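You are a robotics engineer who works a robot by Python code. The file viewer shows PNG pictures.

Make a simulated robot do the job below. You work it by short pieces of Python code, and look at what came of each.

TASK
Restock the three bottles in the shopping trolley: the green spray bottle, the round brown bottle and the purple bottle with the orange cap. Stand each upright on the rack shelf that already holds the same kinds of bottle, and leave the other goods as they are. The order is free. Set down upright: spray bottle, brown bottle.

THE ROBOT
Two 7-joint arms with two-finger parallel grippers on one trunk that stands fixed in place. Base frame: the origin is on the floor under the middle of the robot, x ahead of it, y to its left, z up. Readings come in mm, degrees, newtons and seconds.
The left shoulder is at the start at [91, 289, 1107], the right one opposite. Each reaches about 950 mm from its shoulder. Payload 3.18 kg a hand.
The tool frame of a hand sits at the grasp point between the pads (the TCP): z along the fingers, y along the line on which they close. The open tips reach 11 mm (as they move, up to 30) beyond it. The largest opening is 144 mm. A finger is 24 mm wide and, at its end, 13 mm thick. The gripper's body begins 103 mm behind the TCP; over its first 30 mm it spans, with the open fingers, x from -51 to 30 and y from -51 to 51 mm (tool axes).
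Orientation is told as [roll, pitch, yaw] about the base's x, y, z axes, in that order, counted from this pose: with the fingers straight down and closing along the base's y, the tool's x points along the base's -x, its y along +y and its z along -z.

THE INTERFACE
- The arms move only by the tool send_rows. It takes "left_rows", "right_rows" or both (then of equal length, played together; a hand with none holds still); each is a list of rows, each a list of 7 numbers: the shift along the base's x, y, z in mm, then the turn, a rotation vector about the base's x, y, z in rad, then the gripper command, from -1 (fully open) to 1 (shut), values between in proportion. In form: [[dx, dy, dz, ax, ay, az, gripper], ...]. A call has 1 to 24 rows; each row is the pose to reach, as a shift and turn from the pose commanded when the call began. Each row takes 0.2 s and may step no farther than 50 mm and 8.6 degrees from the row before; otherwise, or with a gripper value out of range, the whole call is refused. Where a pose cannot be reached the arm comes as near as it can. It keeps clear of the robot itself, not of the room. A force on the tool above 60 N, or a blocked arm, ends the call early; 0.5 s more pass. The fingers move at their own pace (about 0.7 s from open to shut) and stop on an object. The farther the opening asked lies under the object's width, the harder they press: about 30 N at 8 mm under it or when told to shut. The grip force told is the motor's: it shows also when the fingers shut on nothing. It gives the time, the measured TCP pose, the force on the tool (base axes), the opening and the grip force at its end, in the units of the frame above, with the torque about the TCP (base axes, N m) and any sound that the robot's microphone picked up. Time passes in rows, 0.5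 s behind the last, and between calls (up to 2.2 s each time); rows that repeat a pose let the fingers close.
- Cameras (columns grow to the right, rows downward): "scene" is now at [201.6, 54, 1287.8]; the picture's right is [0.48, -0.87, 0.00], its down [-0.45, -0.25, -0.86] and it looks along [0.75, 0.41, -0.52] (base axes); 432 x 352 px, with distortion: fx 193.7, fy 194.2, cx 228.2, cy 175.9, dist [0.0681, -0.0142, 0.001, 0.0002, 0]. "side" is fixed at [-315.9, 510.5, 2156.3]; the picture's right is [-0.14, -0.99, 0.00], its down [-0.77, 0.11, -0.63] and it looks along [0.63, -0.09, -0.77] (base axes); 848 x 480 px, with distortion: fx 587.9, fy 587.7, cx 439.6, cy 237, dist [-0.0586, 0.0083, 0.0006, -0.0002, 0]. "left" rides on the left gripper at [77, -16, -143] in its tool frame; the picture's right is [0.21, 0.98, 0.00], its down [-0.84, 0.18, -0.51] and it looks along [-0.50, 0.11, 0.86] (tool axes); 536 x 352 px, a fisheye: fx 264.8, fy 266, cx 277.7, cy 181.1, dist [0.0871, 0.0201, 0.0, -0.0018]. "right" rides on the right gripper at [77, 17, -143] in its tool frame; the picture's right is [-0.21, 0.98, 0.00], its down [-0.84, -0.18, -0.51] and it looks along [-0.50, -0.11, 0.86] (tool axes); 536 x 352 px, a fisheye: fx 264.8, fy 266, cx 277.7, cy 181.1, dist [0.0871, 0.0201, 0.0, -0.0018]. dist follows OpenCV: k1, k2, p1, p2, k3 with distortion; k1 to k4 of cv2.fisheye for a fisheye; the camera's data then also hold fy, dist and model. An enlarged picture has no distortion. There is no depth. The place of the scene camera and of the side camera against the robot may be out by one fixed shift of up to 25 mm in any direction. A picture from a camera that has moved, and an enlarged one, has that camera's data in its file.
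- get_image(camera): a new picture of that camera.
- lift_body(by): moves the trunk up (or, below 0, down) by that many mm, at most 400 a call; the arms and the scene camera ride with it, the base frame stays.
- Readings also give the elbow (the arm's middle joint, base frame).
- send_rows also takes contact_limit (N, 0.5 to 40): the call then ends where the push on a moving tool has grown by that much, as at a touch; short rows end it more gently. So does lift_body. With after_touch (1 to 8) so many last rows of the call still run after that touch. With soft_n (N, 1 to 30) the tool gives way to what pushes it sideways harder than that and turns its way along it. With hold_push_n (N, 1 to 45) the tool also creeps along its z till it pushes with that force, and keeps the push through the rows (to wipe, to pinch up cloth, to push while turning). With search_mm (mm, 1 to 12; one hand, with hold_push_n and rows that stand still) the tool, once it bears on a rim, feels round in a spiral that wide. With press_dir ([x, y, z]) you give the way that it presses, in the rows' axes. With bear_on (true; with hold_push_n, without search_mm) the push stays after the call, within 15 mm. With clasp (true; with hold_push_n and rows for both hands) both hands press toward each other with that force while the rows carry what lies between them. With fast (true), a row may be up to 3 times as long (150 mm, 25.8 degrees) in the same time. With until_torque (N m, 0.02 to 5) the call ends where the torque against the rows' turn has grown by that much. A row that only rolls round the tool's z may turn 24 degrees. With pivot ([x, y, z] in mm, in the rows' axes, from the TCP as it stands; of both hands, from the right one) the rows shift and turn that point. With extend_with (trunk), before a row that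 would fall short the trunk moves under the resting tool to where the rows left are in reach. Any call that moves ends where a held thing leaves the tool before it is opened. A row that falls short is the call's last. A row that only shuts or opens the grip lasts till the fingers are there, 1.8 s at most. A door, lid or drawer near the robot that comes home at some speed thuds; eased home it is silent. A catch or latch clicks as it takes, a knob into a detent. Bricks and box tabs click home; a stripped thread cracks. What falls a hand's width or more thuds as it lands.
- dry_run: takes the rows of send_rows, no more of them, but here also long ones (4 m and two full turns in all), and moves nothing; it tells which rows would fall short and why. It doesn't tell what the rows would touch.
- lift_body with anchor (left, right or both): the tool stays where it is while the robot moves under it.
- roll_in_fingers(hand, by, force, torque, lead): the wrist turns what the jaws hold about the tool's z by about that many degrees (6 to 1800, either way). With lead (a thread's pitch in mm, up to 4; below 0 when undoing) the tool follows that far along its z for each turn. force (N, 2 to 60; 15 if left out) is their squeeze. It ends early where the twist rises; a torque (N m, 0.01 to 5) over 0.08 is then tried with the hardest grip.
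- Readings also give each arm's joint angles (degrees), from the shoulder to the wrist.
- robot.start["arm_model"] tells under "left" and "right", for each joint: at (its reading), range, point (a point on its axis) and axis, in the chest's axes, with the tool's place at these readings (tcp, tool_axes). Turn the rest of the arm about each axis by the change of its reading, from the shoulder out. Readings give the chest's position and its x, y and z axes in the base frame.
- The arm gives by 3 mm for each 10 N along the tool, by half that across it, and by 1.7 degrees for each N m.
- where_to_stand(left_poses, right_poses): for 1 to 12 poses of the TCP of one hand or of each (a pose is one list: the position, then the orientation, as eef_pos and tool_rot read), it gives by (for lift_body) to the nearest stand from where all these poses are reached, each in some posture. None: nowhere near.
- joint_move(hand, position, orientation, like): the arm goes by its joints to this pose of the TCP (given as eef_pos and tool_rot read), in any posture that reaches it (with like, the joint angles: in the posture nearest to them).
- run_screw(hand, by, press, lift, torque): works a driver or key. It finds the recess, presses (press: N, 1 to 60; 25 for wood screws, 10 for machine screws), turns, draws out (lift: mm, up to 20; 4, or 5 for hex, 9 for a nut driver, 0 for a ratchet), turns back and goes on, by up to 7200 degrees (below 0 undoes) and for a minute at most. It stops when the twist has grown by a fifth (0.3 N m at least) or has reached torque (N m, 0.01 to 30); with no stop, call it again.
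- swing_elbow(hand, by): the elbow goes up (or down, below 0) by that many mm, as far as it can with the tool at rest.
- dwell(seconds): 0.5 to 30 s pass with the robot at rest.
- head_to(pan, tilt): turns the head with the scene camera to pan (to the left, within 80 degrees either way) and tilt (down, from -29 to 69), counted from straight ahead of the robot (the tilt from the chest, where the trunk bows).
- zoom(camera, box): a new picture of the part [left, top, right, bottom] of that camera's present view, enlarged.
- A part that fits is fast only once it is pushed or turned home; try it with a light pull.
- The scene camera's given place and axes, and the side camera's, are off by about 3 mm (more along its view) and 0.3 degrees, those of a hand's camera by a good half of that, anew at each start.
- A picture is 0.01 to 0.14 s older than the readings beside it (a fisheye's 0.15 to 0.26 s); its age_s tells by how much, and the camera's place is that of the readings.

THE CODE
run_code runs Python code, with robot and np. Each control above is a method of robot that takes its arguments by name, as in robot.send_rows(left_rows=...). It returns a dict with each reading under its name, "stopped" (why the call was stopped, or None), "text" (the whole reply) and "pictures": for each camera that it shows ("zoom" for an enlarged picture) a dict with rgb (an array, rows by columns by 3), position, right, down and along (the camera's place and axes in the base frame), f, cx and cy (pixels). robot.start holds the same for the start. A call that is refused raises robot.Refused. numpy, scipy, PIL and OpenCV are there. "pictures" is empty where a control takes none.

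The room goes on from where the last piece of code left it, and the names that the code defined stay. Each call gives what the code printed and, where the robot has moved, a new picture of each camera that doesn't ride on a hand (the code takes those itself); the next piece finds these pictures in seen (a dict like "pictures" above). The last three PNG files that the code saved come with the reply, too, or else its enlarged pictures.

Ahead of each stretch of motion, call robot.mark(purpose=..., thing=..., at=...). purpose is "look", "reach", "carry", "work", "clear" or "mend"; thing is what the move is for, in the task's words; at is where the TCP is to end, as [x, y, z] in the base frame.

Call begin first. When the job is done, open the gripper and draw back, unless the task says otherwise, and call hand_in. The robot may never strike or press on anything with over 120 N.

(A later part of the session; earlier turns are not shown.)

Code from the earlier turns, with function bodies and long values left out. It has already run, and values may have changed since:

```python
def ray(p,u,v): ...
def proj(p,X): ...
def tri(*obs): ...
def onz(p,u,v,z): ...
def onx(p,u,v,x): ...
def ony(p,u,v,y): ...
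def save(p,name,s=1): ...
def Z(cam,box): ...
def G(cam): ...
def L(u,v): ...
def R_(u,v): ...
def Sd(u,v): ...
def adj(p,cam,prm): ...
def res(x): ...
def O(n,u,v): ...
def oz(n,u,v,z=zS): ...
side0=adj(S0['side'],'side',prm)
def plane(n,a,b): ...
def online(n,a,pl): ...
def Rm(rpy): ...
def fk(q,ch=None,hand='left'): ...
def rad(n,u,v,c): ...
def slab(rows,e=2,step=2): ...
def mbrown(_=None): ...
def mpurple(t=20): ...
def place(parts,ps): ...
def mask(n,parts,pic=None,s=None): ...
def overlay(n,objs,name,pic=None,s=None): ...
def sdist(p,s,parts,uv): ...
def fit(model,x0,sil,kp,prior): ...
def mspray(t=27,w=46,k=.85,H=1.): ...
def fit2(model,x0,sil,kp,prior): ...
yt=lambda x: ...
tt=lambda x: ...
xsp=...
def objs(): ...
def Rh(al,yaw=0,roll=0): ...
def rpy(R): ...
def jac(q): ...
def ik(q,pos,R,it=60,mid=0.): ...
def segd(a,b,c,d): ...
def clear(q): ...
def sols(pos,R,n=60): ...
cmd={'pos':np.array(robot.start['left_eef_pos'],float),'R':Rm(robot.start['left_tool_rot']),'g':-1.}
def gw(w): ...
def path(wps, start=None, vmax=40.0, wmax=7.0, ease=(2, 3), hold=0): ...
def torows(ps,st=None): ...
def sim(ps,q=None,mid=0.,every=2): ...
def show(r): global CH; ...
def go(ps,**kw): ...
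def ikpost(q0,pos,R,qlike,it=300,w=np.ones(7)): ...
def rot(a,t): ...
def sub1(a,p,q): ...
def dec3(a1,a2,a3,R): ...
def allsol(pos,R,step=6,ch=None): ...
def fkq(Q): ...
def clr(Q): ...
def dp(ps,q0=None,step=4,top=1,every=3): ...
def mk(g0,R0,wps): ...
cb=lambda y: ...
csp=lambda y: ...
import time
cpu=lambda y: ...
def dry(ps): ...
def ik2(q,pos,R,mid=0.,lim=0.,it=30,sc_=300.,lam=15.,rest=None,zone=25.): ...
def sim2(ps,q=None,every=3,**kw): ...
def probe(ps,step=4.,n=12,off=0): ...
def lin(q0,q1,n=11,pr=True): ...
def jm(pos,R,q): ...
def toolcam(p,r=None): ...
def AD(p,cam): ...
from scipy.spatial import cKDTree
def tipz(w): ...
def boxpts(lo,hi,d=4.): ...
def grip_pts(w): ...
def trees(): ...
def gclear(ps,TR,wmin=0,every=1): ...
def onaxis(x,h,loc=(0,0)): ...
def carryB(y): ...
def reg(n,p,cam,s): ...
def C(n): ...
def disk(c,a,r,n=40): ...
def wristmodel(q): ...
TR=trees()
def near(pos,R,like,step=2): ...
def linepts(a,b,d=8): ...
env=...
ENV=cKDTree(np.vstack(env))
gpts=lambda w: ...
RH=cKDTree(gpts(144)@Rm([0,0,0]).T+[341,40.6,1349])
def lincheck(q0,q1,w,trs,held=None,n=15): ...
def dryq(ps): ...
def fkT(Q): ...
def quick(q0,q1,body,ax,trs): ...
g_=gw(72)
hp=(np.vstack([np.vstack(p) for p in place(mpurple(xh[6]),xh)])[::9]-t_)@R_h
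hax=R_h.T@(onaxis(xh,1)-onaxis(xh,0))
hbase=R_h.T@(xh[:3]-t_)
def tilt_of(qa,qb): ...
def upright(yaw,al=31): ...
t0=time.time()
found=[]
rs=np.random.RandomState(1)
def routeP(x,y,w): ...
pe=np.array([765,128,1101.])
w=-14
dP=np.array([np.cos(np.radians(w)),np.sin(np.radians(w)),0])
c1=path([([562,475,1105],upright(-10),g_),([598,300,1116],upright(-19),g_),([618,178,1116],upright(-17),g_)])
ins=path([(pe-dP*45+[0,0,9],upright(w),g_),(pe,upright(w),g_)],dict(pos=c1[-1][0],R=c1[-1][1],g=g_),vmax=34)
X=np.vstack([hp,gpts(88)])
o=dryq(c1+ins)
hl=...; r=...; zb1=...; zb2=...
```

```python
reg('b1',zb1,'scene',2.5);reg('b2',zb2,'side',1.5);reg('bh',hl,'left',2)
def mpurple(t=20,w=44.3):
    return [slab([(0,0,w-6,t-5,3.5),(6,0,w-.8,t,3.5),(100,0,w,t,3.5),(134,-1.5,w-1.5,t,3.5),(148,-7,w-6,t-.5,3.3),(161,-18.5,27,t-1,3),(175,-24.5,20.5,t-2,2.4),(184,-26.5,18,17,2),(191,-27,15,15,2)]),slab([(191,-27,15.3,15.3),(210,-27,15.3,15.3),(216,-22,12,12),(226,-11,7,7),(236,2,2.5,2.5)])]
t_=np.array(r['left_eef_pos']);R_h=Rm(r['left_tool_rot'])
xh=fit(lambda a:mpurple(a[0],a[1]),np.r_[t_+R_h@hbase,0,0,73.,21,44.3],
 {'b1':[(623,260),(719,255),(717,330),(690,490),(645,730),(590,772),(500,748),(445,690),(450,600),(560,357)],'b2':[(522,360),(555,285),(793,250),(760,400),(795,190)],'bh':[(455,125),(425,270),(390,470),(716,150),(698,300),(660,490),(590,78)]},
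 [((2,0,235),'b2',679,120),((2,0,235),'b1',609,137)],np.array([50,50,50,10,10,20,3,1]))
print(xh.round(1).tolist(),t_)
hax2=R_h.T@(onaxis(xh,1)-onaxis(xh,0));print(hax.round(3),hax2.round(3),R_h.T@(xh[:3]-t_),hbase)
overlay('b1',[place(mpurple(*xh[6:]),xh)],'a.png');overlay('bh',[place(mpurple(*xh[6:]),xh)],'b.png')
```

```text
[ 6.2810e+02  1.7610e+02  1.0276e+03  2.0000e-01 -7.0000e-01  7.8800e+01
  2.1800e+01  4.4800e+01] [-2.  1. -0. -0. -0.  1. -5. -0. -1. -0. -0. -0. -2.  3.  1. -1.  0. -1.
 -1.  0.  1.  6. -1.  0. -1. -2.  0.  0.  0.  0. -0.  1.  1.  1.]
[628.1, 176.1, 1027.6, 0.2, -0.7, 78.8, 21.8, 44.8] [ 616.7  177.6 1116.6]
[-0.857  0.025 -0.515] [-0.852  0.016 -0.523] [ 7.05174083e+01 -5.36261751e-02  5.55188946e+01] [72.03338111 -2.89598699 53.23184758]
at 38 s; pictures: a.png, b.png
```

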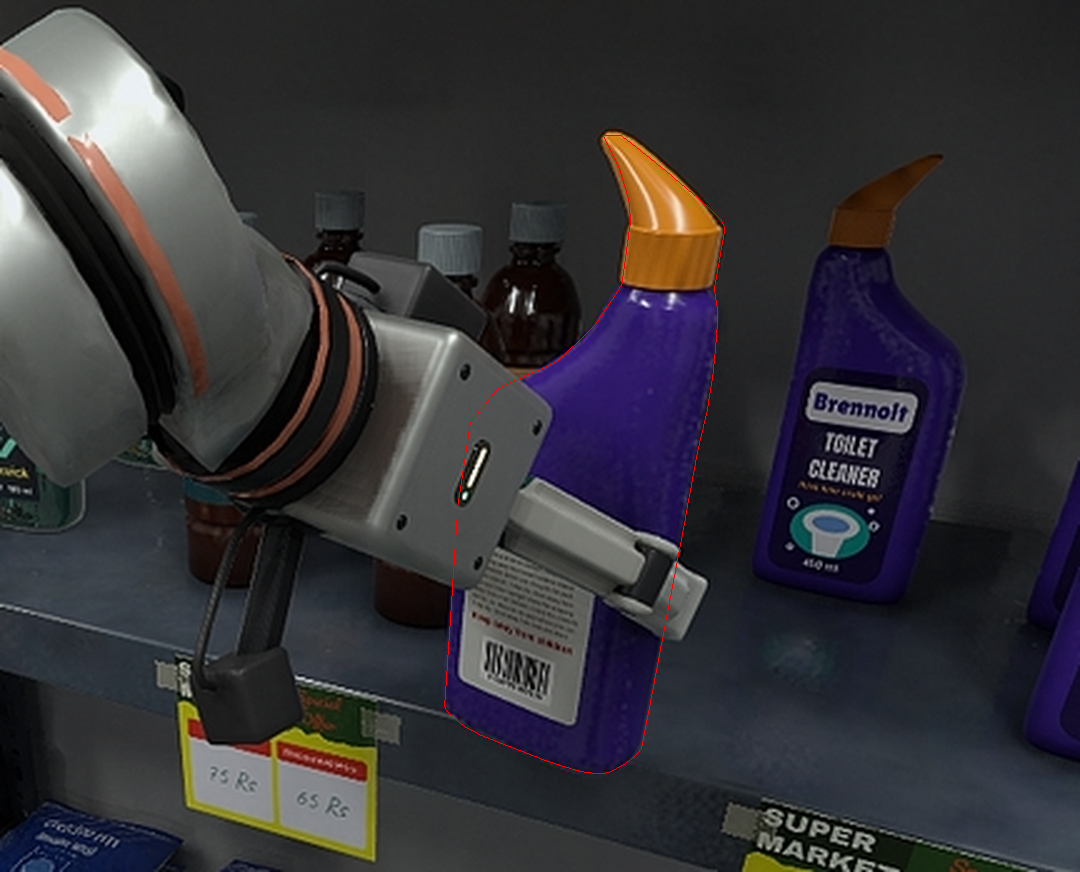

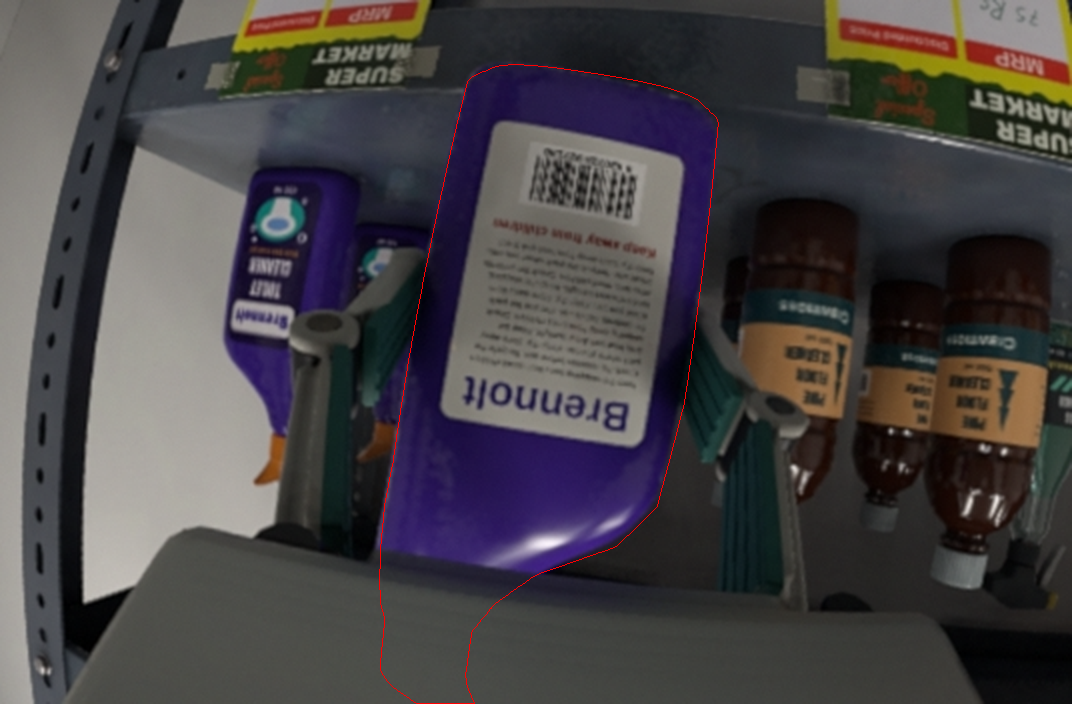

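```python
hax=(hax+2*hax2);hax/=np.linalg.norm(hax)
pe=np.array([765,127,1100.]);RPl=upright(-14)
ins=path([(pe-dP*45+[0,0,9],RPl,g_),(pe,RPl,g_)],vmax=34)
o=dryq(ins+[(pe+[0,0,-12],RPl,g_)]);print(o)
if o=='OK':
    robot.mark(purpose='carry',thing='purple bottle with the orange cap',at=[765,127,1094])
    r=go(ins)
    if not r['stopped']:
        r=go([(pe+[0,0,-d],RPl,g_) for d in (2.5,5,7,9,11,12.5)],contact_limit=4.5)
    hl=G('left');save(hl,'a.png',2)
    zb1=Z('scene',[225,55,395,195]);save(zb1,'b.png',2.5)
```

```text
OK
{'stopped': None, 'time': 40.7, 'left_eef_pos': [767.3, 126.3, 1096.1], 'left_tool_rot': [2.1, -58.6, -16.1], 'left_wrist_force': [-0.8, -0.9, -5.0], 'left_moment': [0.02, 0.05, -0.02], 'left_finger_gap': 88.5, 'left_gripper_force': 29.9, 'left_joint angles': [-52.3, 146.7, 74.7, 100.6, 74.9, -63.7, 86.3], 'left_elbow': [382.7, 464.3, 1239.0], 'chest position': [72.1, -0.2, 1110.5]}
["left joints allow a turn about the tool's z of: [250.0, -90.0]"] {'up': ('handle', 246), 'fore': ('lipU', 168), 'hand': ('edge', 148)}
{'stopped': "stopped in row 4 (left hand): the force on the tool changed by as much as was asked; the commanded pose now lies on the row's line, as far along as the tool got", 'time': 41.9, 'left_eef_pos': [765.8, 126.4, 1096.5], 'left_tool_rot': [1.6, -58.7, -15.5], 'left_wrist_force': [0.5, -0.5, -1.0], 'left_moment': [-0.12, 0.0, 0.02], 'left_finger_gap': 88.5, 'left_gripper_force': 29.9, 'left_joint angles': [-52.2, 146.5, 74.4, 100.7, 74.5, -63.2, 86.6], 'left_elbow': [381.4, 464.9, 1240.2], 'chest position': [72.4, -0.7, 1110.5]}
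["left joints allow a turn about the tool's z of: [260.0, -90.0]", "stopped in row 4 (left hand): the force on the tool changed by as much as was asked; the commanded pose now lies on the row's line, as far along as the tool got"] {'up': ('handle', 246), 'fore': ('lipU', 168), 'hand': ('edge', 147)}
at 42 s; pictures: scene, side, a.png, b.png
```

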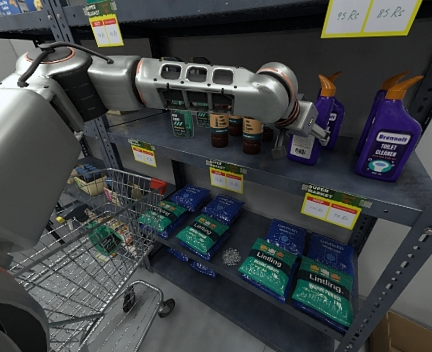

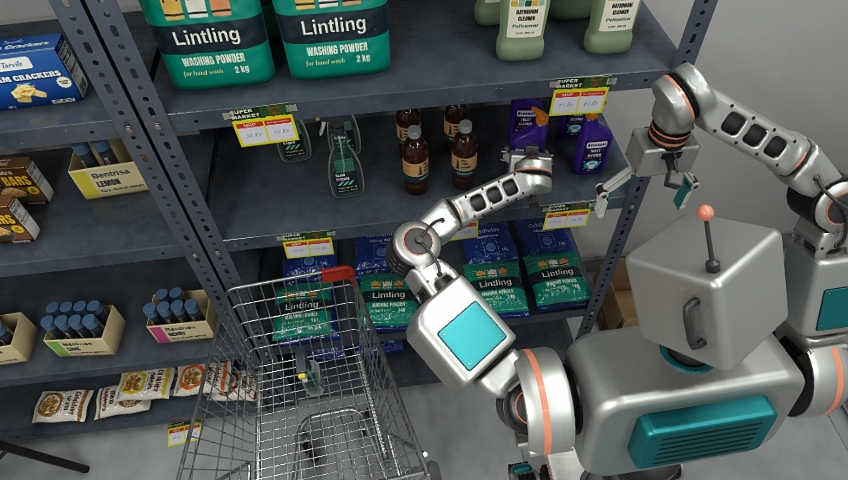

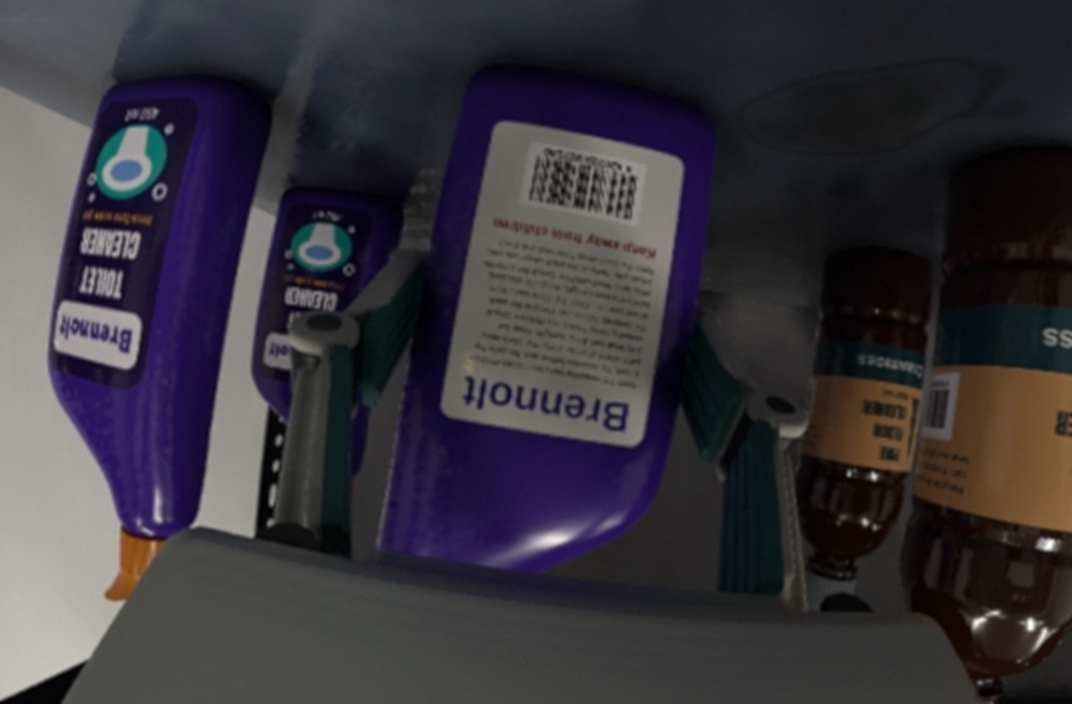

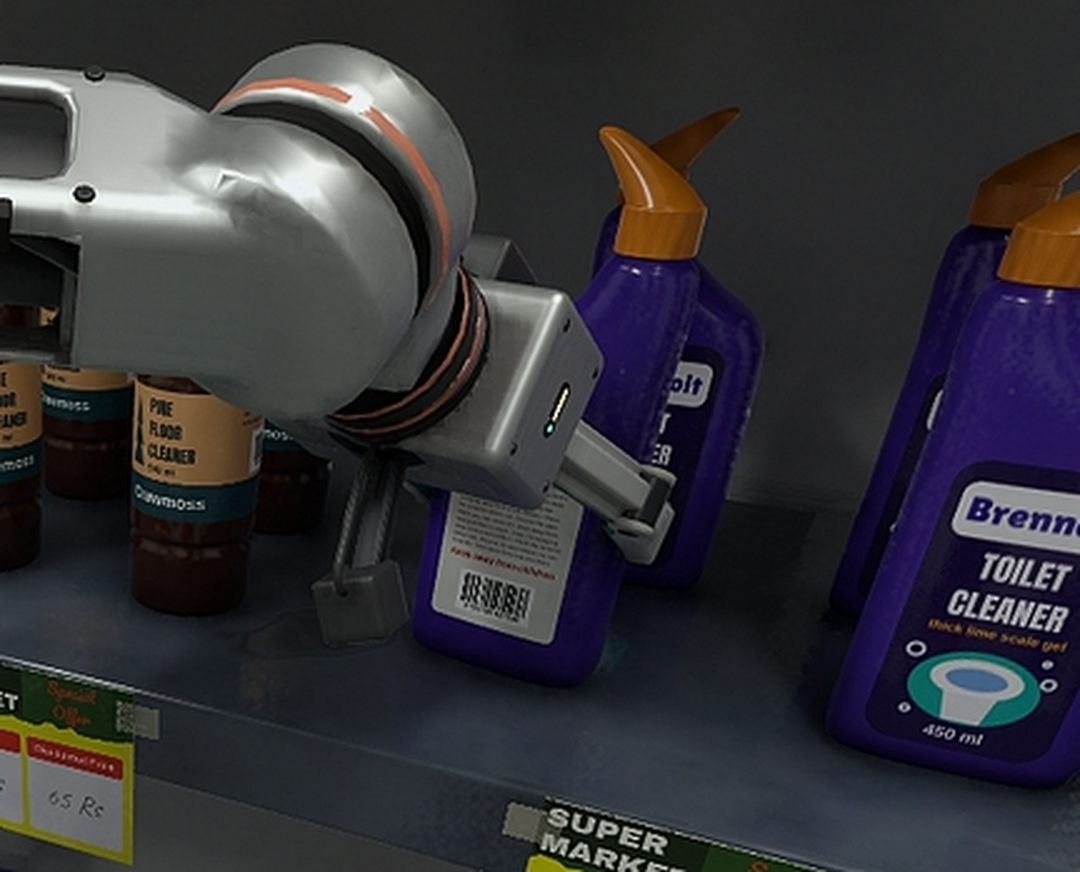

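```python
zs7=Z('side',[270,345,350,415]);reg('s8',zs7,'side',1.5);overlay('s8',objs()[2:],'a.png')
p_now=cmd['pos'].copy();Rn=cmd['R'];wS=gw(112)
t_=p_now;bP=cKDTree(hp@Rn.T+p_now)
TS={'spray':TR['spray']}
gS=onaxis(xsp,108);RS=Rh(17,2.6);print(gS)
outs={}
for nm,wps in {'short':[(p_now-dP*60+[0,0,4],Rn,wS),([625,175,1118],upright(-17),wS)],
  'long':[(p_now-dP*60+[0,0,4],Rn,wS),([630,170,1115],upright(-17),wS),([585,320,1115],Rh(31,-18),wS),([540,500,1100],Rh(31,-10),gw(95))]}.items():
    wd=path(wps,dict(pos=p_now,R=Rn,g=wS),vmax=38);outs[nm]=wd
    qw=sim2(wd,every=0,lim=.03)[-1];print(nm,len(wd),qw.round(),dryq(wd))
    for pA,al in (([345,757,930],38),([345,757,960],34),([360,757,900],36)):
        for q1 in (-10,10,25):
            qA=near(pA,Rh(al,2),[q1,135,-75,100,55,65-q1,25]);print('  ',pA,qA.round().tolist(),lincheck(qw,qA,112,{'env':ENV,'spray':TS['spray'],'rh':RH}))
gclear(outs['short'],{'p':bP,'env':ENV})
```

```text
[424.26590413 759.30444577 689.77349025]
short 7 [-42. 129.  74. 129.  81. -72.  93.] OK
   [345, 757, 930] [-6.0, 140.0, -81.0, 107.0, 61.0, 74.0, 16.0] ({'env': 1, 'spray': 17, 'rh': 92}, 'tilt', 0, 'dev', 222, 'sink', 108)
   [345, 757, 930] [11.0, 138.0, -81.0, 107.0, 55.0, 58.0, 25.0] ({'env': 1, 'spray': 46, 'rh': 92}, 'tilt', 0, 'dev', 183, 'sink', 50)
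   [345, 757, 930] [21.0, 137.0, -82.0, 107.0, 49.0, 49.0, 32.0] ({'env': 1, 'spray': 63, 'rh': 92}, 'tilt', 0, 'dev', 165, 'sink', 10)
   [345, 757, 960] [-3.0, 141.0, -83.0, 108.0, 60.0, 78.0, 15.0] ({'env': 0, 'spray': 40, 'rh': 92}, 'tilt', 0, 'dev', 224, 'sink', 122)
   [345, 757, 960] [15.0, 140.0, -83.0, 108.0, 53.0, 60.0, 26.0] ({'env': 0, 'spray': 77, 'rh': 92}, 'tilt', 0, 'dev', 181, 'sink', 55)
   [345, 757, 960] [24.0, 139.0, -83.0, 108.0, 49.0, 53.0, 31.0] ({'env': 1, 'spray': 90, 'rh': 92}, 'tilt', 0, 'dev', 166, 'sink', 21)
   [360, 757, 900] [-5.0, 135.0, -77.0, 106.0, 65.0, 71.0, 13.0] ({'env': 0, 'spray': 2, 'rh': 92}, 'tilt', 0, 'dev', 206, 'sink', 78)
   [360, 757, 900] [12.0, 133.0, -80.0, 106.0, 59.0, 55.0, 21.0] ({'env': 0, 'spray': 27, 'rh': 92}, 'tilt', 0, 'dev', 168, 'sink', 23)
   [360, 757, 900] [24.0, 131.0, -82.0, 106.0, 53.0, 46.0, 28.0] ({'env': 1, 'spray': 43, 'rh': 92}, 'tilt', 0, 'dev', 153, 'sink', 0)
long 16 [-36.  76.  77. 128. 104. -73.  39.] OK
   [345, 757, 930] [-6.0, 140.0, -81.0, 107.0, 61.0, 74.0, 16.0] ({'env': 2, 'spray': 0, 'rh': 362}, 'tilt', 0, 'dev', 293, 'sink', 145)
   [345, 757, 930] [11.0, 138.0, -81.0, 107.0, 55.0, 58.0, 25.0] ({'env': 2, 'spray': 21, 'rh': 362}, 'tilt', 0, 'dev', 254, 'sink', 99)
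   [345, 757, 930] [21.0, 137.0, -82.0, 107.0, 49.0, 49.0, 32.0] ({'env': 2, 'spray': 37, 'rh': 361}, 'tilt', 0, 'dev', 227, 'sink', 66)
   [345, 757, 960] [-3.0, 141.0, -83.0, 108.0, 60.0, 78.0, 15.0] ({'env': 3, 'spray': 5, 'rh': 361}, 'tilt', 0, 'dev', 288, 'sink', 157)
   [345, 757, 960] [15.0, 140.0, -83.0, 108.0, 53.0, 60.0, 26.0] ({'env': 3, 'spray': 49, 'rh': 360}, 'tilt', 0, 'dev', 240, 'sink', 102)
   [345, 757, 960] [24.0, 139.0, -83.0, 108.0, 49.0, 53.0, 31.0] ({'env': 2, 'spray': 65, 'rh': 359}, 'tilt', 0, 'dev', 217, 'sink', 74)
   [360, 757, 900] [-5.0, 135.0, -77.0, 106.0, 65.0, 71.0, 13.0] ({'env': 1, 'spray': 0, 'rh': 364}, 'tilt', 0, 'dev', 284, 'sink', 118)
   [360, 757, 900] [12.0, 133.0, -80.0, 106.0, 59.0, 55.0, 21.0] ({'env': 2, 'spray': 2, 'rh': 363}, 'tilt', 0, 'dev', 248, 'sink', 74)
   [360, 757, 900] [24.0, 131.0, -82.0, 106.0, 53.0, 46.0, 28.0] ({'env': 2, 'spray': 18, 'rh': 363}, 'tilt', 0, 'dev', 223, 'sink', 43)
0 [ 755.  129. 1097.] 112 {'p': ('pad-', 11), 'env': ('body', 78)}
1 [ 733.  134. 1098.] 112 {'p': ('pad-', 18), 'env': ('body', 88)}
2 [ 701.  143. 1101.] 112 {'p': ('pad+', 38), 'env': ('pad-', 82)}
3 [ 670.  154. 1106.] 112 {'p': ('pad+', 69), 'env': ('pad-', 79)}
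4 [ 647.  164. 1112.] 112 {'p': ('pad+', 92), 'env': ('pad-', 86)}
5 [ 632.  171. 1116.] 112 {'p': ('pad+', 108), 'env': ('pad+', 91)}
6 [ 625.  175. 1118.] 112 {'p': ('pad+', 116), 'env': ('pad+', 93)}
at 42 s; pictures: scene, side, a.png
```

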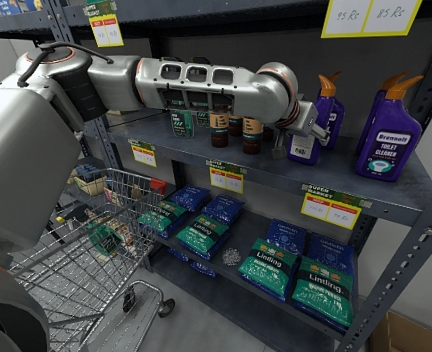

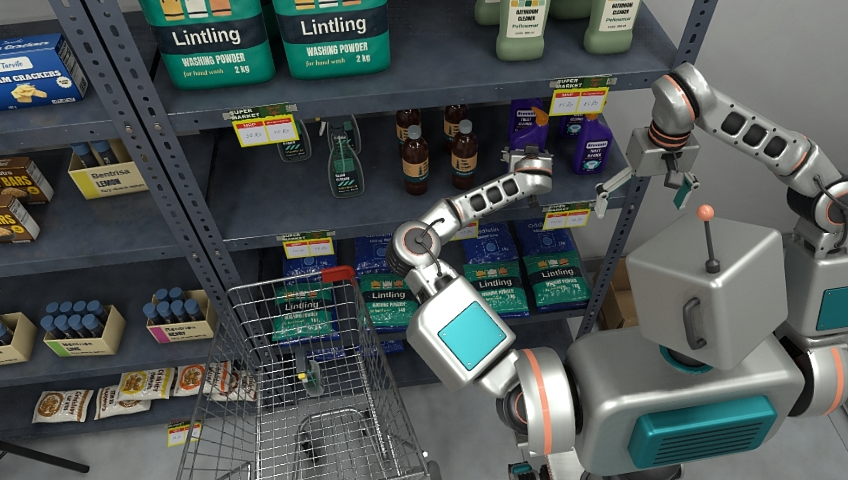

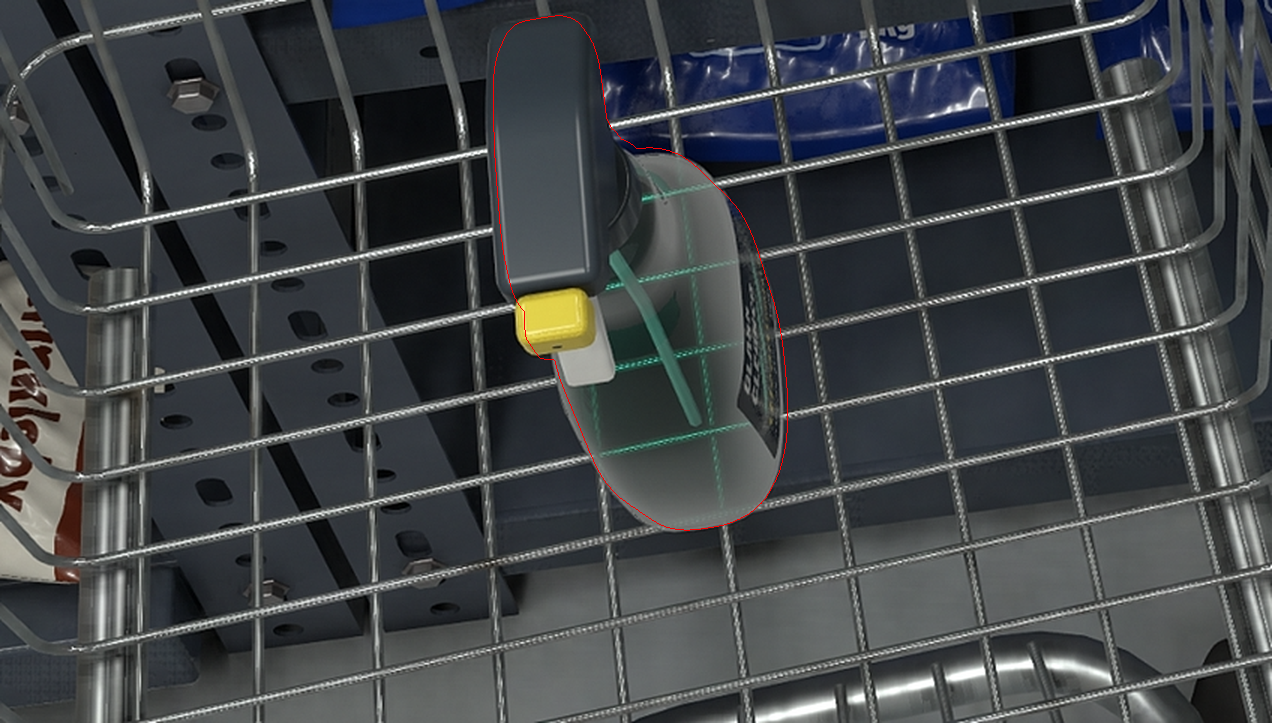

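```python
def cyl(c,r,h): return np.vstack([disk(np.array([c[0],c[1],1005+z]),np.array([1e-6,0,1.]),r,24) for z in np.arange(0,h+1,10)])
goods=[cyl([779,290],33,207),cyl([766,419],33,207),boxpts([752,550,1005],[810,655,1282],10),boxpts([752,78,1005],[800,175,1241],10),boxpts([756,-108,1005],[800,-15,1241],10)]
ENV2=cKDTree(np.vstack(env+goods))
eb=gpts(100)[::8]
tg=[]
for pA,al in (([345,757,920],38),([345,757,960],38),([350,757,1000],36)):
    for q in allsol(np.array(pA,float),Rh(al,2),8):
        el=fk(q)[2][3]
        if q[1]>100 and 30<el[0]<260 and el[2]>1200: tg.append((pA,al,q))
print(len(tg));res_=[]
for pw,al,yw in (([560,300,1120],40,-30),([520,400,1100],45,-20),([480,470,1080],55,-15),([470,480,1130],60,-10),([500,350,1130],55,-20),([520,500,1180],35,-10),([470,550,1150],45,-10),([430,600,1100],50,-5),([450,600,1200],40,-5),([480,420,1180],50,-25)):
    wd=path([(p_now-dP*60+[0,0,4],Rn,wS),([625,175,1118],upright(-17),wS),(pw,Rh(al,yw),gw(95))],dict(pos=p_now,R=Rn,g=wS),vmax=38)
    Qx=sim2(wd,every=0,lim=.03);qw=Qx[-1];best=[]
    for pA,al2,q in tg:
        c,tilt,dev,sink,ln=quick(qw,q,eb,np.array([0,0,-1.]),[ENV2,TS['spray']])
        if dev<190 and sink<45: best.append((int(min(c)),pA,q.round().tolist(),int(dev),int(sink),int(ln)))
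    best.sort(key=lambda a:-a[0]);print(pw,al,yw,qw.round().tolist(),fk(qw)[2][3].round(),int(np.linalg.norm(fk(qw)[0]-pw)),best[:2])
```

```text
34
[560, 300, 1120] 40 -30 [-36.0, 103.0, 76.0, 128.0, 114.0, -70.0, 46.0] [ 180.  635. 1177.] 0 [(1, [345, 757, 920], [25.0, 135.0, -83.0, 107.0, 48.0, 46.0, 34.0], 183, 12, 719)]
[520, 400, 1100] 45 -20 [-30.0, 90.0, 75.0, 129.0, 120.0, -87.0, 49.0] [ 120.  652. 1126.] 0 []
[480, 470, 1080] 55 -15 [-27.0, 85.0, 75.0, 125.0, 132.0, -107.0, 53.0] [  98.  653. 1102.] 0 [(6, [345, 757, 920], [-25.0, 141.0, -80.0, 107.0, -59.0, -93.0, -117.0], 185, 7, 557)]
[470, 480, 1130] 60 -10 [-20.0, 93.0, 75.0, 119.0, 144.0, -122.0, 66.0] [ 124.  650. 1142.] 0 []
[500, 350, 1130] 55 -20 [-24.0, 104.0, 74.0, 126.0, 134.0, -99.0, 62.0] [ 166.  634. 1196.] 0 []
[520, 500, 1180] 35 -10 [-24.0, 85.0, 81.0, 121.0, 120.0, -93.0, 47.0] [  94.  653. 1100.] 0 []
[470, 550, 1150] 45 -10 [-23.0, 80.0, 83.0, 117.0, 134.0, -112.0, 48.0] [  78.  652. 1079.] 0 []
[430, 600, 1100] 50 -5 [-27.0, 72.0, 86.0, 118.0, 135.0, -121.0, 48.0] [  45.  644. 1042.] 0 [(6, [345, 757, 920], [-25.0, 141.0, -80.0, 107.0, -59.0, -93.0, -117.0], 188, 8, 492)]
[450, 600, 1200] 40 -5 [-19.0, 80.0, 87.0, 111.0, 135.0, -119.0, 49.0] [  77.  652. 1079.] 0 []
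[480, 420, 1180] 50 -25 [-21.0, 95.0, 79.0, 119.0, 144.0, -108.0, 49.0] [ 130.  648. 1156.] 0 []
at 42 s; pictures: none, as the robot has not moved
```

```python
Ms=[]
for pos in ([500,570,1115],[540,500,1120],[480,540,1060],[520,450,1080],[470,600,1080],[500,480,1050]):
    for al in (31,42,52):
        for ye in (5,-10):
            for q in allsol(np.array(pos,float),Rh(al,ye),8):
                if q[1]>115 and q[1]<145 and -10<q[0]<60 and q[3]<134 and 0<q[4]<130 and 0<q[6]<140 and abs(q[5])>10: Ms.append((pos,al,ye,q))
print(len(Ms));zz=np.array([0,0,-1.]);out=[]
T2=[t for t in tg if t[2][5]>0 and -5<t[2][0]<25]
m2=[]
for a in Ms:
    b=[]
    for pA,al2,q in T2:
        c,_,dev,sink,ln=quick(a[3],q,eb,zz,[ENV2,TS['spray']])
        if sink<40: b.append((min(min(c),60)-ln*.05,int(min(c)),ln,pA,q))
    m2.append(max(b,key=lambda x:x[0]) if b else None)
for pw,al,yw in (([625,175,1118],31,-17),([605,200,1120],33,-25),([590,260,1115],36,-25),([575,330,1105],38,-20)):
    wd=path([(p_now-dP*60+[0,0,4],Rn,wS),([650,160,1113],upright(-16),wS),(pw,Rh(al,yw),gw(100))],dict(pos=p_now,R=Rn,g=wS),vmax=38)
    qw=sim2(wd,every=0,lim=.03)[-1];best=[]
    for a,b in zip(Ms,m2):
        if b is None: continue
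        c,_,dev,sink,ln=quick(qw,a[3],eb,zz,[ENV2,RH])
        if sink<40: best.append((min(c[0],b[1],60)-.08*(ln+b[2]),int(c[0]),b[1],int(ln+b[2]),a[:3],a[3].round().tolist(),b[3],b[4].round().tolist()))
    best.sort(key=lambda a:-a[0]);print(pw,qw.round().tolist())
    for x in best[:3]: print('   ',*x[1:])
```

```text
66
[625, 175, 1118] [-42.0, 129.0, 75.0, 129.0, 80.0, -71.0, 94.0]
    61 120 705 ([480, 540, 1060], 31, -10) [39.0, 143.0, -51.0, 131.0, 39.0, 15.0, 69.0] [350, 757, 1000] [21.0, 144.0, -80.0, 107.0, 44.0, 53.0, 40.0]
    83 120 712 ([480, 540, 1060], 42, 5) [47.0, 135.0, -37.0, 134.0, 103.0, -31.0, 43.0] [350, 757, 1000] [21.0, 144.0, -80.0, 107.0, 44.0, 53.0, 40.0]
    89 118 714 ([500, 480, 1050], 42, -10) [46.0, 127.0, -34.0, 133.0, 112.0, -32.0, 25.0] [350, 757, 1000] [21.0, 144.0, -80.0, 107.0, 44.0, 53.0, 40.0]
[605, 200, 1120] [-41.0, 120.0, 76.0, 130.0, 88.0, -63.0, 74.0]
    100 120 683 ([480, 540, 1060], 42, 5) [53.0, 130.0, -38.0, 134.0, 102.0, -40.0, 46.0] [350, 757, 1000] [21.0, 144.0, -80.0, 107.0, 44.0, 53.0, 40.0]
    63 120 685 ([480, 540, 1060], 31, -10) [39.0, 143.0, -51.0, 131.0, 39.0, 15.0, 69.0] [350, 757, 1000] [21.0, 144.0, -80.0, 107.0, 44.0, 53.0, 40.0]
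    103 110 687 ([500, 480, 1050], 42, -10) [53.0, 121.0, -36.0, 133.0, 110.0, -41.0, 30.0] [350, 757, 1000] [21.0, 144.0, -80.0, 107.0, 44.0, 53.0, 40.0]
[590, 260, 1115] [-39.0, 110.0, 75.0, 130.0, 98.0, -65.0, 61.0]
    98 120 627 ([480, 540, 1060], 42, 5) [53.0, 130.0, -38.0, 134.0, 102.0, -40.0, 46.0] [350, 757, 1000] [21.0, 144.0, -80.0, 107.0, 44.0, 53.0, 40.0]
    100 110 628 ([500, 480, 1050], 42, -10) [53.0, 121.0, -36.0, 133.0, 110.0, -41.0, 30.0] [350, 757, 1000] [21.0, 144.0, -80.0, 107.0, 44.0, 53.0, 40.0]
    107 111 638 ([520, 450, 1080], 42, -10) [43.0, 121.0, -21.0, 132.0, 111.0, -44.0, 38.0] [350, 757, 1000] [21.0, 144.0, -80.0, 107.0, 44.0, 53.0, 40.0]
[575, 330, 1105] [-36.0, 101.0, 74.0, 130.0, 103.0, -71.0, 57.0]
    117 107 583 ([540, 500, 1120], 31, 5) [52.0, 115.0, -25.0, 133.0, 87.0, -53.0, 67.0] [350, 757, 1000] [21.0, 144.0, -80.0, 107.0, 44.0, 53.0, 40.0]
    112 120 583 ([480, 540, 1060], 52, 5) [59.0, 116.0, -32.0, 127.0, 116.0, -71.0, 51.0] [350, 757, 1000] [21.0, 144.0, -80.0, 107.0, 44.0, 53.0, 40.0]
    98 110 585 ([500, 480, 1050], 42, -10) [53.0, 121.0, -36.0, 133.0, 110.0, -41.0, 30.0] [350, 757, 1000] [21.0, 144.0, -80.0, 107.0, 44.0, 53.0, 40.0]
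at 42 s; pictures: none, as the robot has not moved
```

```python
wd=path([(p_now-dP*55+[0,0,3],Rn,wS,.8),([655,158,1111],upright(-16),gw(108)),([605,205,1120],Rh(33,-25),gw(88))],dict(pos=p_now,R=Rn,g=wS),vmax=38)
gclear(wd[:5],{'p':bP,'env':ENV});o=dryq(wd);print(o)
if o=='OK':
    robot.mark(purpose='clear',thing='purple bottle with the orange cap',at=[605,205,1120])
    r=go([(p_now,Rn,gw(96)),(p_now,Rn,gw(108)),(p_now,Rn,wS)]+wd)
    qw=np.array(r['left_joint angles']);eb=gpts(88)[::8]
    T2=[]
    for pA,al in (([345,757,900],38),([345,757,930],38)):
        for q in allsol(np.array(pA,float),Rh(al,2),5):
            if q[1]>100 and q[5]>0 and -5<q[0]<15: T2.append((pA,al,q))
    best=[]
    for a in Ms:
        c,_,dev,sink,ln=quick(qw,a[3],eb,zz,[ENV2,RH])
        if sink>40 or c[0]<65: continue
        for pA,al2,q in T2:
            c2,_,dev2,sink2,ln2=quick(a[3],q,eb,zz,[ENV2,TS['spray']])
            if sink2<40: best.append((min(c[0],min(c2)+15,75)-.08*(ln+ln2)-.05*(abs(a[3]-qw).sum()+abs(a[3]-q).sum()),int(c[0]),np.round(c2).tolist(),int(ln+ln2),a,pA,al2,q))
    best.sort(key=lambda a:-a[0])
    for x in best[:8]: print(*x[1:4],x[4][:3],x[4][3].round().tolist(),x[5],x[7].round().tolist())
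```

```text
0 [ 756.  128. 1097.] 112 {'p': ('pad-', 11), 'env': ('body', 77)}
1 [ 738.  133. 1098.] 112 {'p': ('pad+', 16), 'env': ('body', 87)}
2 [ 707.  141. 1100.] 112 {'p': ('pad+', 33), 'env': ('pad-', 83)}
3 [ 674.  150. 1107.] 110 {'p': ('pad+', 62), 'env': ('pad-', 80)}
4 [ 642.  166. 1113.] 105 {'p': ('pad+', 94), 'env': ('pad+', 88)}
OK
{'stopped': None, 'time': 45.5, 'left_eef_pos': [604.3, 204.0, 1121.0], 'left_tool_rot': [0.4, -57.1, -25.2], 'left_wrist_force': [-0.4, 0.5, 0.0], 'left_moment': [0.03, 0.0, 0.03], 'left_finger_gap': 87.9, 'left_gripper_force': 0.0, 'left_joint angles': [-40.4, 119.3, 75.6, 129.7, 88.7, -63.4, 73.4], 'left_elbow': [260.8, 591.5, 1222.7], 'chest position': [72.4, -0.1, 1107.9]}
["left joints allow a turn about the tool's z of: [240.0, -100.0]"] {'up': ('rimR', 226), 'fore': ('lipU', 269), 'hand': ('edge', 217)}
100 [99.0, 77.0] 722 ([540, 500, 1120], 31, 5) [37.0, 135.0, -23.0, 133.0, 78.0, -27.0, 72.0] [345, 757, 930] [15.0, 138.0, -81.0, 107.0, 53.0, 54.0, 28.0]
110 [90.0, 73.0] 725 ([540, 500, 1120], 31, 5) [42.0, 128.0, -23.0, 133.0, 82.0, -36.0, 69.0] [345, 757, 930] [15.0, 138.0, -81.0, 107.0, 53.0, 54.0, 28.0]
87 [104.0, 80.0] 728 ([540, 500, 1120], 31, 5) [34.0, 141.0, -24.0, 133.0, 71.0, -19.0, 78.0] [345, 757, 930] [15.0, 138.0, -81.0, 107.0, 53.0, 54.0, 28.0]
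100 [91.0, 73.0] 727 ([540, 500, 1120], 31, 5) [37.0, 135.0, -23.0, 133.0, 78.0, -27.0, 72.0] [345, 757, 930] [10.0, 138.0, -81.0, 107.0, 56.0, 59.0, 25.0]
89 [88.0, 73.0] 713 ([500, 480, 1050], 52, 5) [34.0, 127.0, -16.0, 132.0, 111.0, -52.0, 58.0] [345, 757, 930] [15.0, 138.0, -81.0, 107.0, 53.0, 54.0, 28.0]
82 [107.0, 83.0] 706 ([480, 540, 1060], 42, 5) [47.0, 135.0, -37.0, 134.0, 103.0, -31.0, 43.0] [345, 757, 930] [15.0, 138.0, -81.0, 107.0, 53.0, 54.0, 28.0]
97 [98.0, 77.0] 702 ([480, 540, 1060], 42, 5) [53.0, 130.0, -38.0, 134.0, 102.0, -40.0, 46.0] [345, 757, 930] [15.0, 138.0, -81.0, 107.0, 53.0, 54.0, 28.0]
77 [100.0, 80.0] 718 ([500, 480, 1050], 52, 5) [31.0, 134.0, -17.0, 132.0, 112.0, -43.0, 53.0] [345, 757, 930] [15.0, 138.0, -81.0, 107.0, 53.0, 54.0, 28.0]
at 46 s; pictures: scene, side
```

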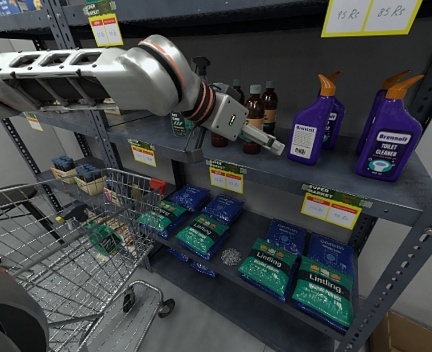

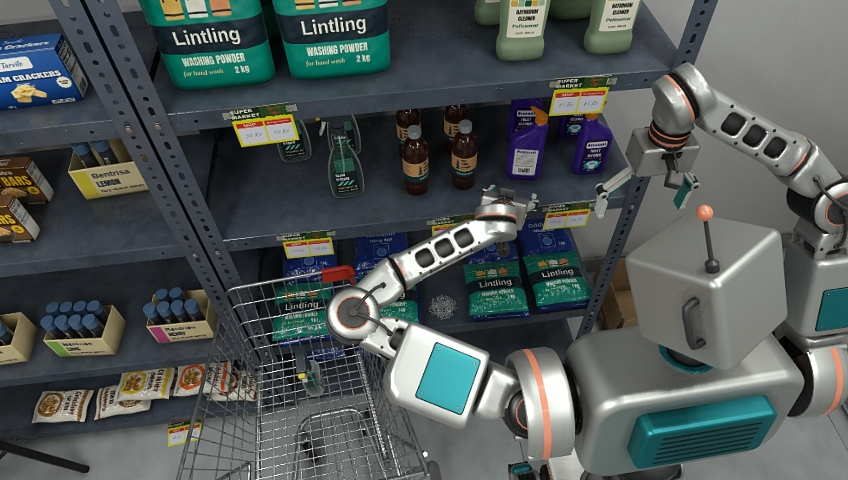

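```python
wS=gw(88)
pA=np.array([348,756,925.]);RA=Rh(38,2);qA=near(pA,RA,[5,138,-81,107,58,64,22],1);print(qA.round())
pM=np.array([535,510,1120.]);RM=Rh(32,3);qM=near(pM,RM,[37,135,-25,131,80,-27,68],1);print(qM.round())
print(lincheck(qw,qM,88,{'env':ENV2,'rh':RH}),lincheck(qM,qA,88,{'env':ENV2,'spray':TS['spray']}))
s=np.linspace(0,1,11)[:,None];print(clr(qw+(qM-qw)*s)[0].min(),clr(qM+(qA-qM)*s)[0].min())
dn=path([([345,756,820],Rh(34,2.6),wS),([362,757,725],Rh(24,2.6),wS),(gS,RS,wS)],dict(pos=pA,R=RA,g=wS),vmax=32)
gclear(dn,{'spray':TS['spray'],'env':ENV});Qx=sim2(dn,qA,every=0,lim=.03);print([clear(q) for q in Qx[2::2]],Qx[-1].round())
robot.mark(purpose='reach',thing='green spray bottle',at=[float(x) for x in gS.round()])
try:
    r=jm(pM,RM,qM)
except robot.Refused as e: print('refused',e)
```

```text
[  5. 138. -80. 108.  59.  63.  21.]
[ 39. 136. -26. 131.  89. -24.  58.]
({'env': 77, 'rh': 137}, 'tilt', 0, 'dev', 34, 'sink', 31) ({'env': 84, 'spray': 54}, 'tilt', 0, 'dev', 75, 'sink', 0)
218.59742822106978 209.9909009229676
0 [347. 756. 915.] 88 {'spray': ('pad-', 51), 'env': ('cam', 123)}
1 [346. 756. 896.] 88 {'spray': ('pad-', 38), 'env': ('cam', 125)}
2 [345. 756. 867.] 88 {'spray': ('pad-', 31), 'env': ('cam', 99)}
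3 [345. 756. 838.] 88 {'spray': ('pad-', 30), 'env': ('cam', 77)}
4 [345. 756. 809.] 88 {'spray': ('pad-', 34), 'env': ('cam', 68)}
5 [348. 756. 780.] 88 {'spray': ('pad-', 33), 'env': ('cam', 80)}
6 [353. 757. 752.] 88 {'spray': ('pad-', 33), 'env': ('cam', 83)}
7 [362. 757. 724.] 88 {'spray': ('pad-', 27), 'env': ('cam', 74)}
8 [384. 758. 705.] 88 {'spray': ('pad-', 20), 'env': ('cam', 97)}
9 [403. 759. 696.] 88 {'spray': ('pad-', 19), 'env': ('cam', 121)}
10 [417. 759. 692.] 88 {'spray': ('pad+', 18), 'env': ('cam', 138)}
11 [424. 759. 690.] 88 {'spray': ('pad+', 18), 'env': ('body', 144)}
[{'up': ('handle', 227), 'fore': ('bar', 133), 'hand': ('bar', 133)}, {'up': ('handle', 210), 'fore': ('bar', 111), 'hand': ('bar', 116)}, {'up': ('rimR', 187), 'fore': ('flapmid', 83), 'hand': ('flapmid', 83)}, {'up': ('rimR', 151), 'fore': ('flapmid', 75), 'hand': ('flapmid', 82)}, {'up': ('rimR', 134), 'fore': ('flapmid', 93), 'hand': ('flapmid', 117)}] [ 18.  90. -82.  79.  67.  68.  -6.]
{'stopped': None, 'time': 49.5, 'left_eef_pos': [535.5, 509.1, 1120.7], 'left_tool_rot': [-0.2, -57.9, 3.3], 'left_wrist_force': [-0.3, -1.7, 0.1], 'left_moment': [0.0, 0.0, 0.02], 'left_finger_gap': 87.9, 'left_gripper_force': 0.1, 'left_joint angles': [38.7, 135.2, -25.8, 131.4, 87.8, -24.2, 58.6], 'left_elbow': [1.5, 553.2, 1337.7], 'chest position': [72.6, -0.7, 1108.7]}
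[] {'up': ('handle', 218), 'fore': ('handle', 322), 'hand': ('edge', 269)}
at 50 s; pictures: scene, side
```

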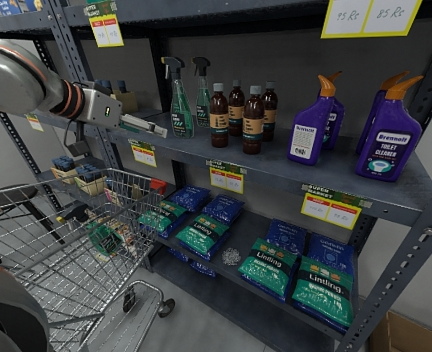

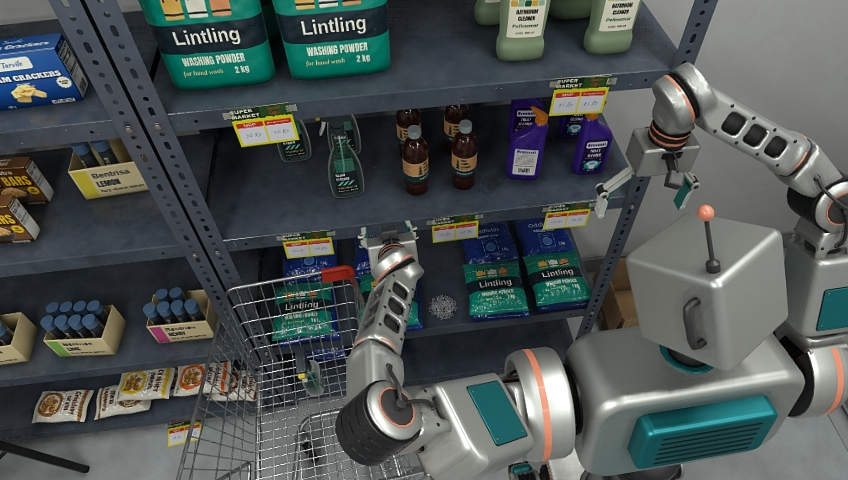

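```python
print(lincheck(np.array(r['left_joint angles']),qA,88,{'env':ENV2,'spray':TS['spray']}))
r=jm(pA,RA,qA)
hl=G('left');overlay(None,objs()[2:],'a.png',hl,2)
dn=path([([350,756,820],Rh(34,2.6),wS),([378,757.5,716],Rh(23,2.6),wS)],vmax=34)
gclear(dn,{'spray':TS['spray'],'env':ENV},every=2);Qx=sim2(dn,every=0,lim=.03);print(clr(Qx)[0].round(),clear(Qx[-1]));o=dryq(dn);print(o)
if o=='OK' and not r['stopped'] and abs(np.array(r['left_joint angles'])-qA).max()<6 and clr(Qx)[0].min()>75:
    r=go(dn)
    hl=G('left');overlay(None,objs()[2:],'b.png',hl,2)
    zc11=Z('scene',[25,195,135,295]);reg('c14',zc11,'scene',2.5);overlay('c14',objs()[2:],'c.png')
```

```text
({'env': 83, 'spray': 55}, 'tilt', 0, 'dev', 74, 'sink', 1)
{'stopped': None, 'time': 52.6, 'left_eef_pos': [348.6, 756.1, 924.2], 'left_tool_rot': [0.2, -52.2, 1.9], 'left_wrist_force': [0.3, 0.0, -0.8], 'left_moment': [0.02, -0.03, -0.03], 'left_finger_gap': 87.9, 'left_gripper_force': 0.0, 'left_joint angles': [6.3, 137.9, -80.3, 107.6, 58.5, 61.3, 21.6], 'left_elbow': [119.2, 554.9, 1352.4], 'chest position': [72.7, -0.8, 1108.3]}
[] {'up': ('handle', 237), 'fore': ('bar', 172), 'hand': ('bar', 172)}
0 [348. 756. 914.] 88 {'spray': ('pad-', 50), 'env': ('cam', 124)}
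2 [349. 756. 859.] 88 {'spray': ('pad-', 31), 'env': ('cam', 95)}
4 [353. 756. 794.] 88 {'spray': ('pad-', 33), 'env': ('cam', 78)}
6 [369. 757. 739.] 88 {'spray': ('pad-', 27), 'env': ('cam', 87)}
8 [378. 758. 716.] 88 {'spray': ('pad-', 22), 'env': ('cam', 89)}
[201. 183. 155. 130. 112. 105. 100.  98.  93.] {'up': ('rimR', 162), 'fore': ('flapmid', 77), 'hand': ('flapmid', 78)}
OK
{'stopped': None, 'time': 54.9, 'left_eef_pos': [378.4, 757.0, 716.0], 'left_tool_rot': [-0.2, -67.1, 2.6], 'left_wrist_force': [-0.3, -0.2, 0.6], 'left_moment': [0.01, -0.01, 0.01], 'left_finger_gap': 87.9, 'left_gripper_force': 0.1, 'left_joint angles': [15.9, 99.1, -84.9, 88.1, 67.8, 67.6, -5.8], 'left_elbow': [93.9, 652.2, 1131.9], 'chest position': [72.7, -0.7, 1108.4]}
["left joints allow a turn about the tool's z of: [160.0, -180.0]"] {'up': ('rimR', 161), 'fore': ('flapmid', 77), 'hand': ('flapmid', 78)}
at 55 s; pictures: scene, side, a.png, b.png, c.png
```

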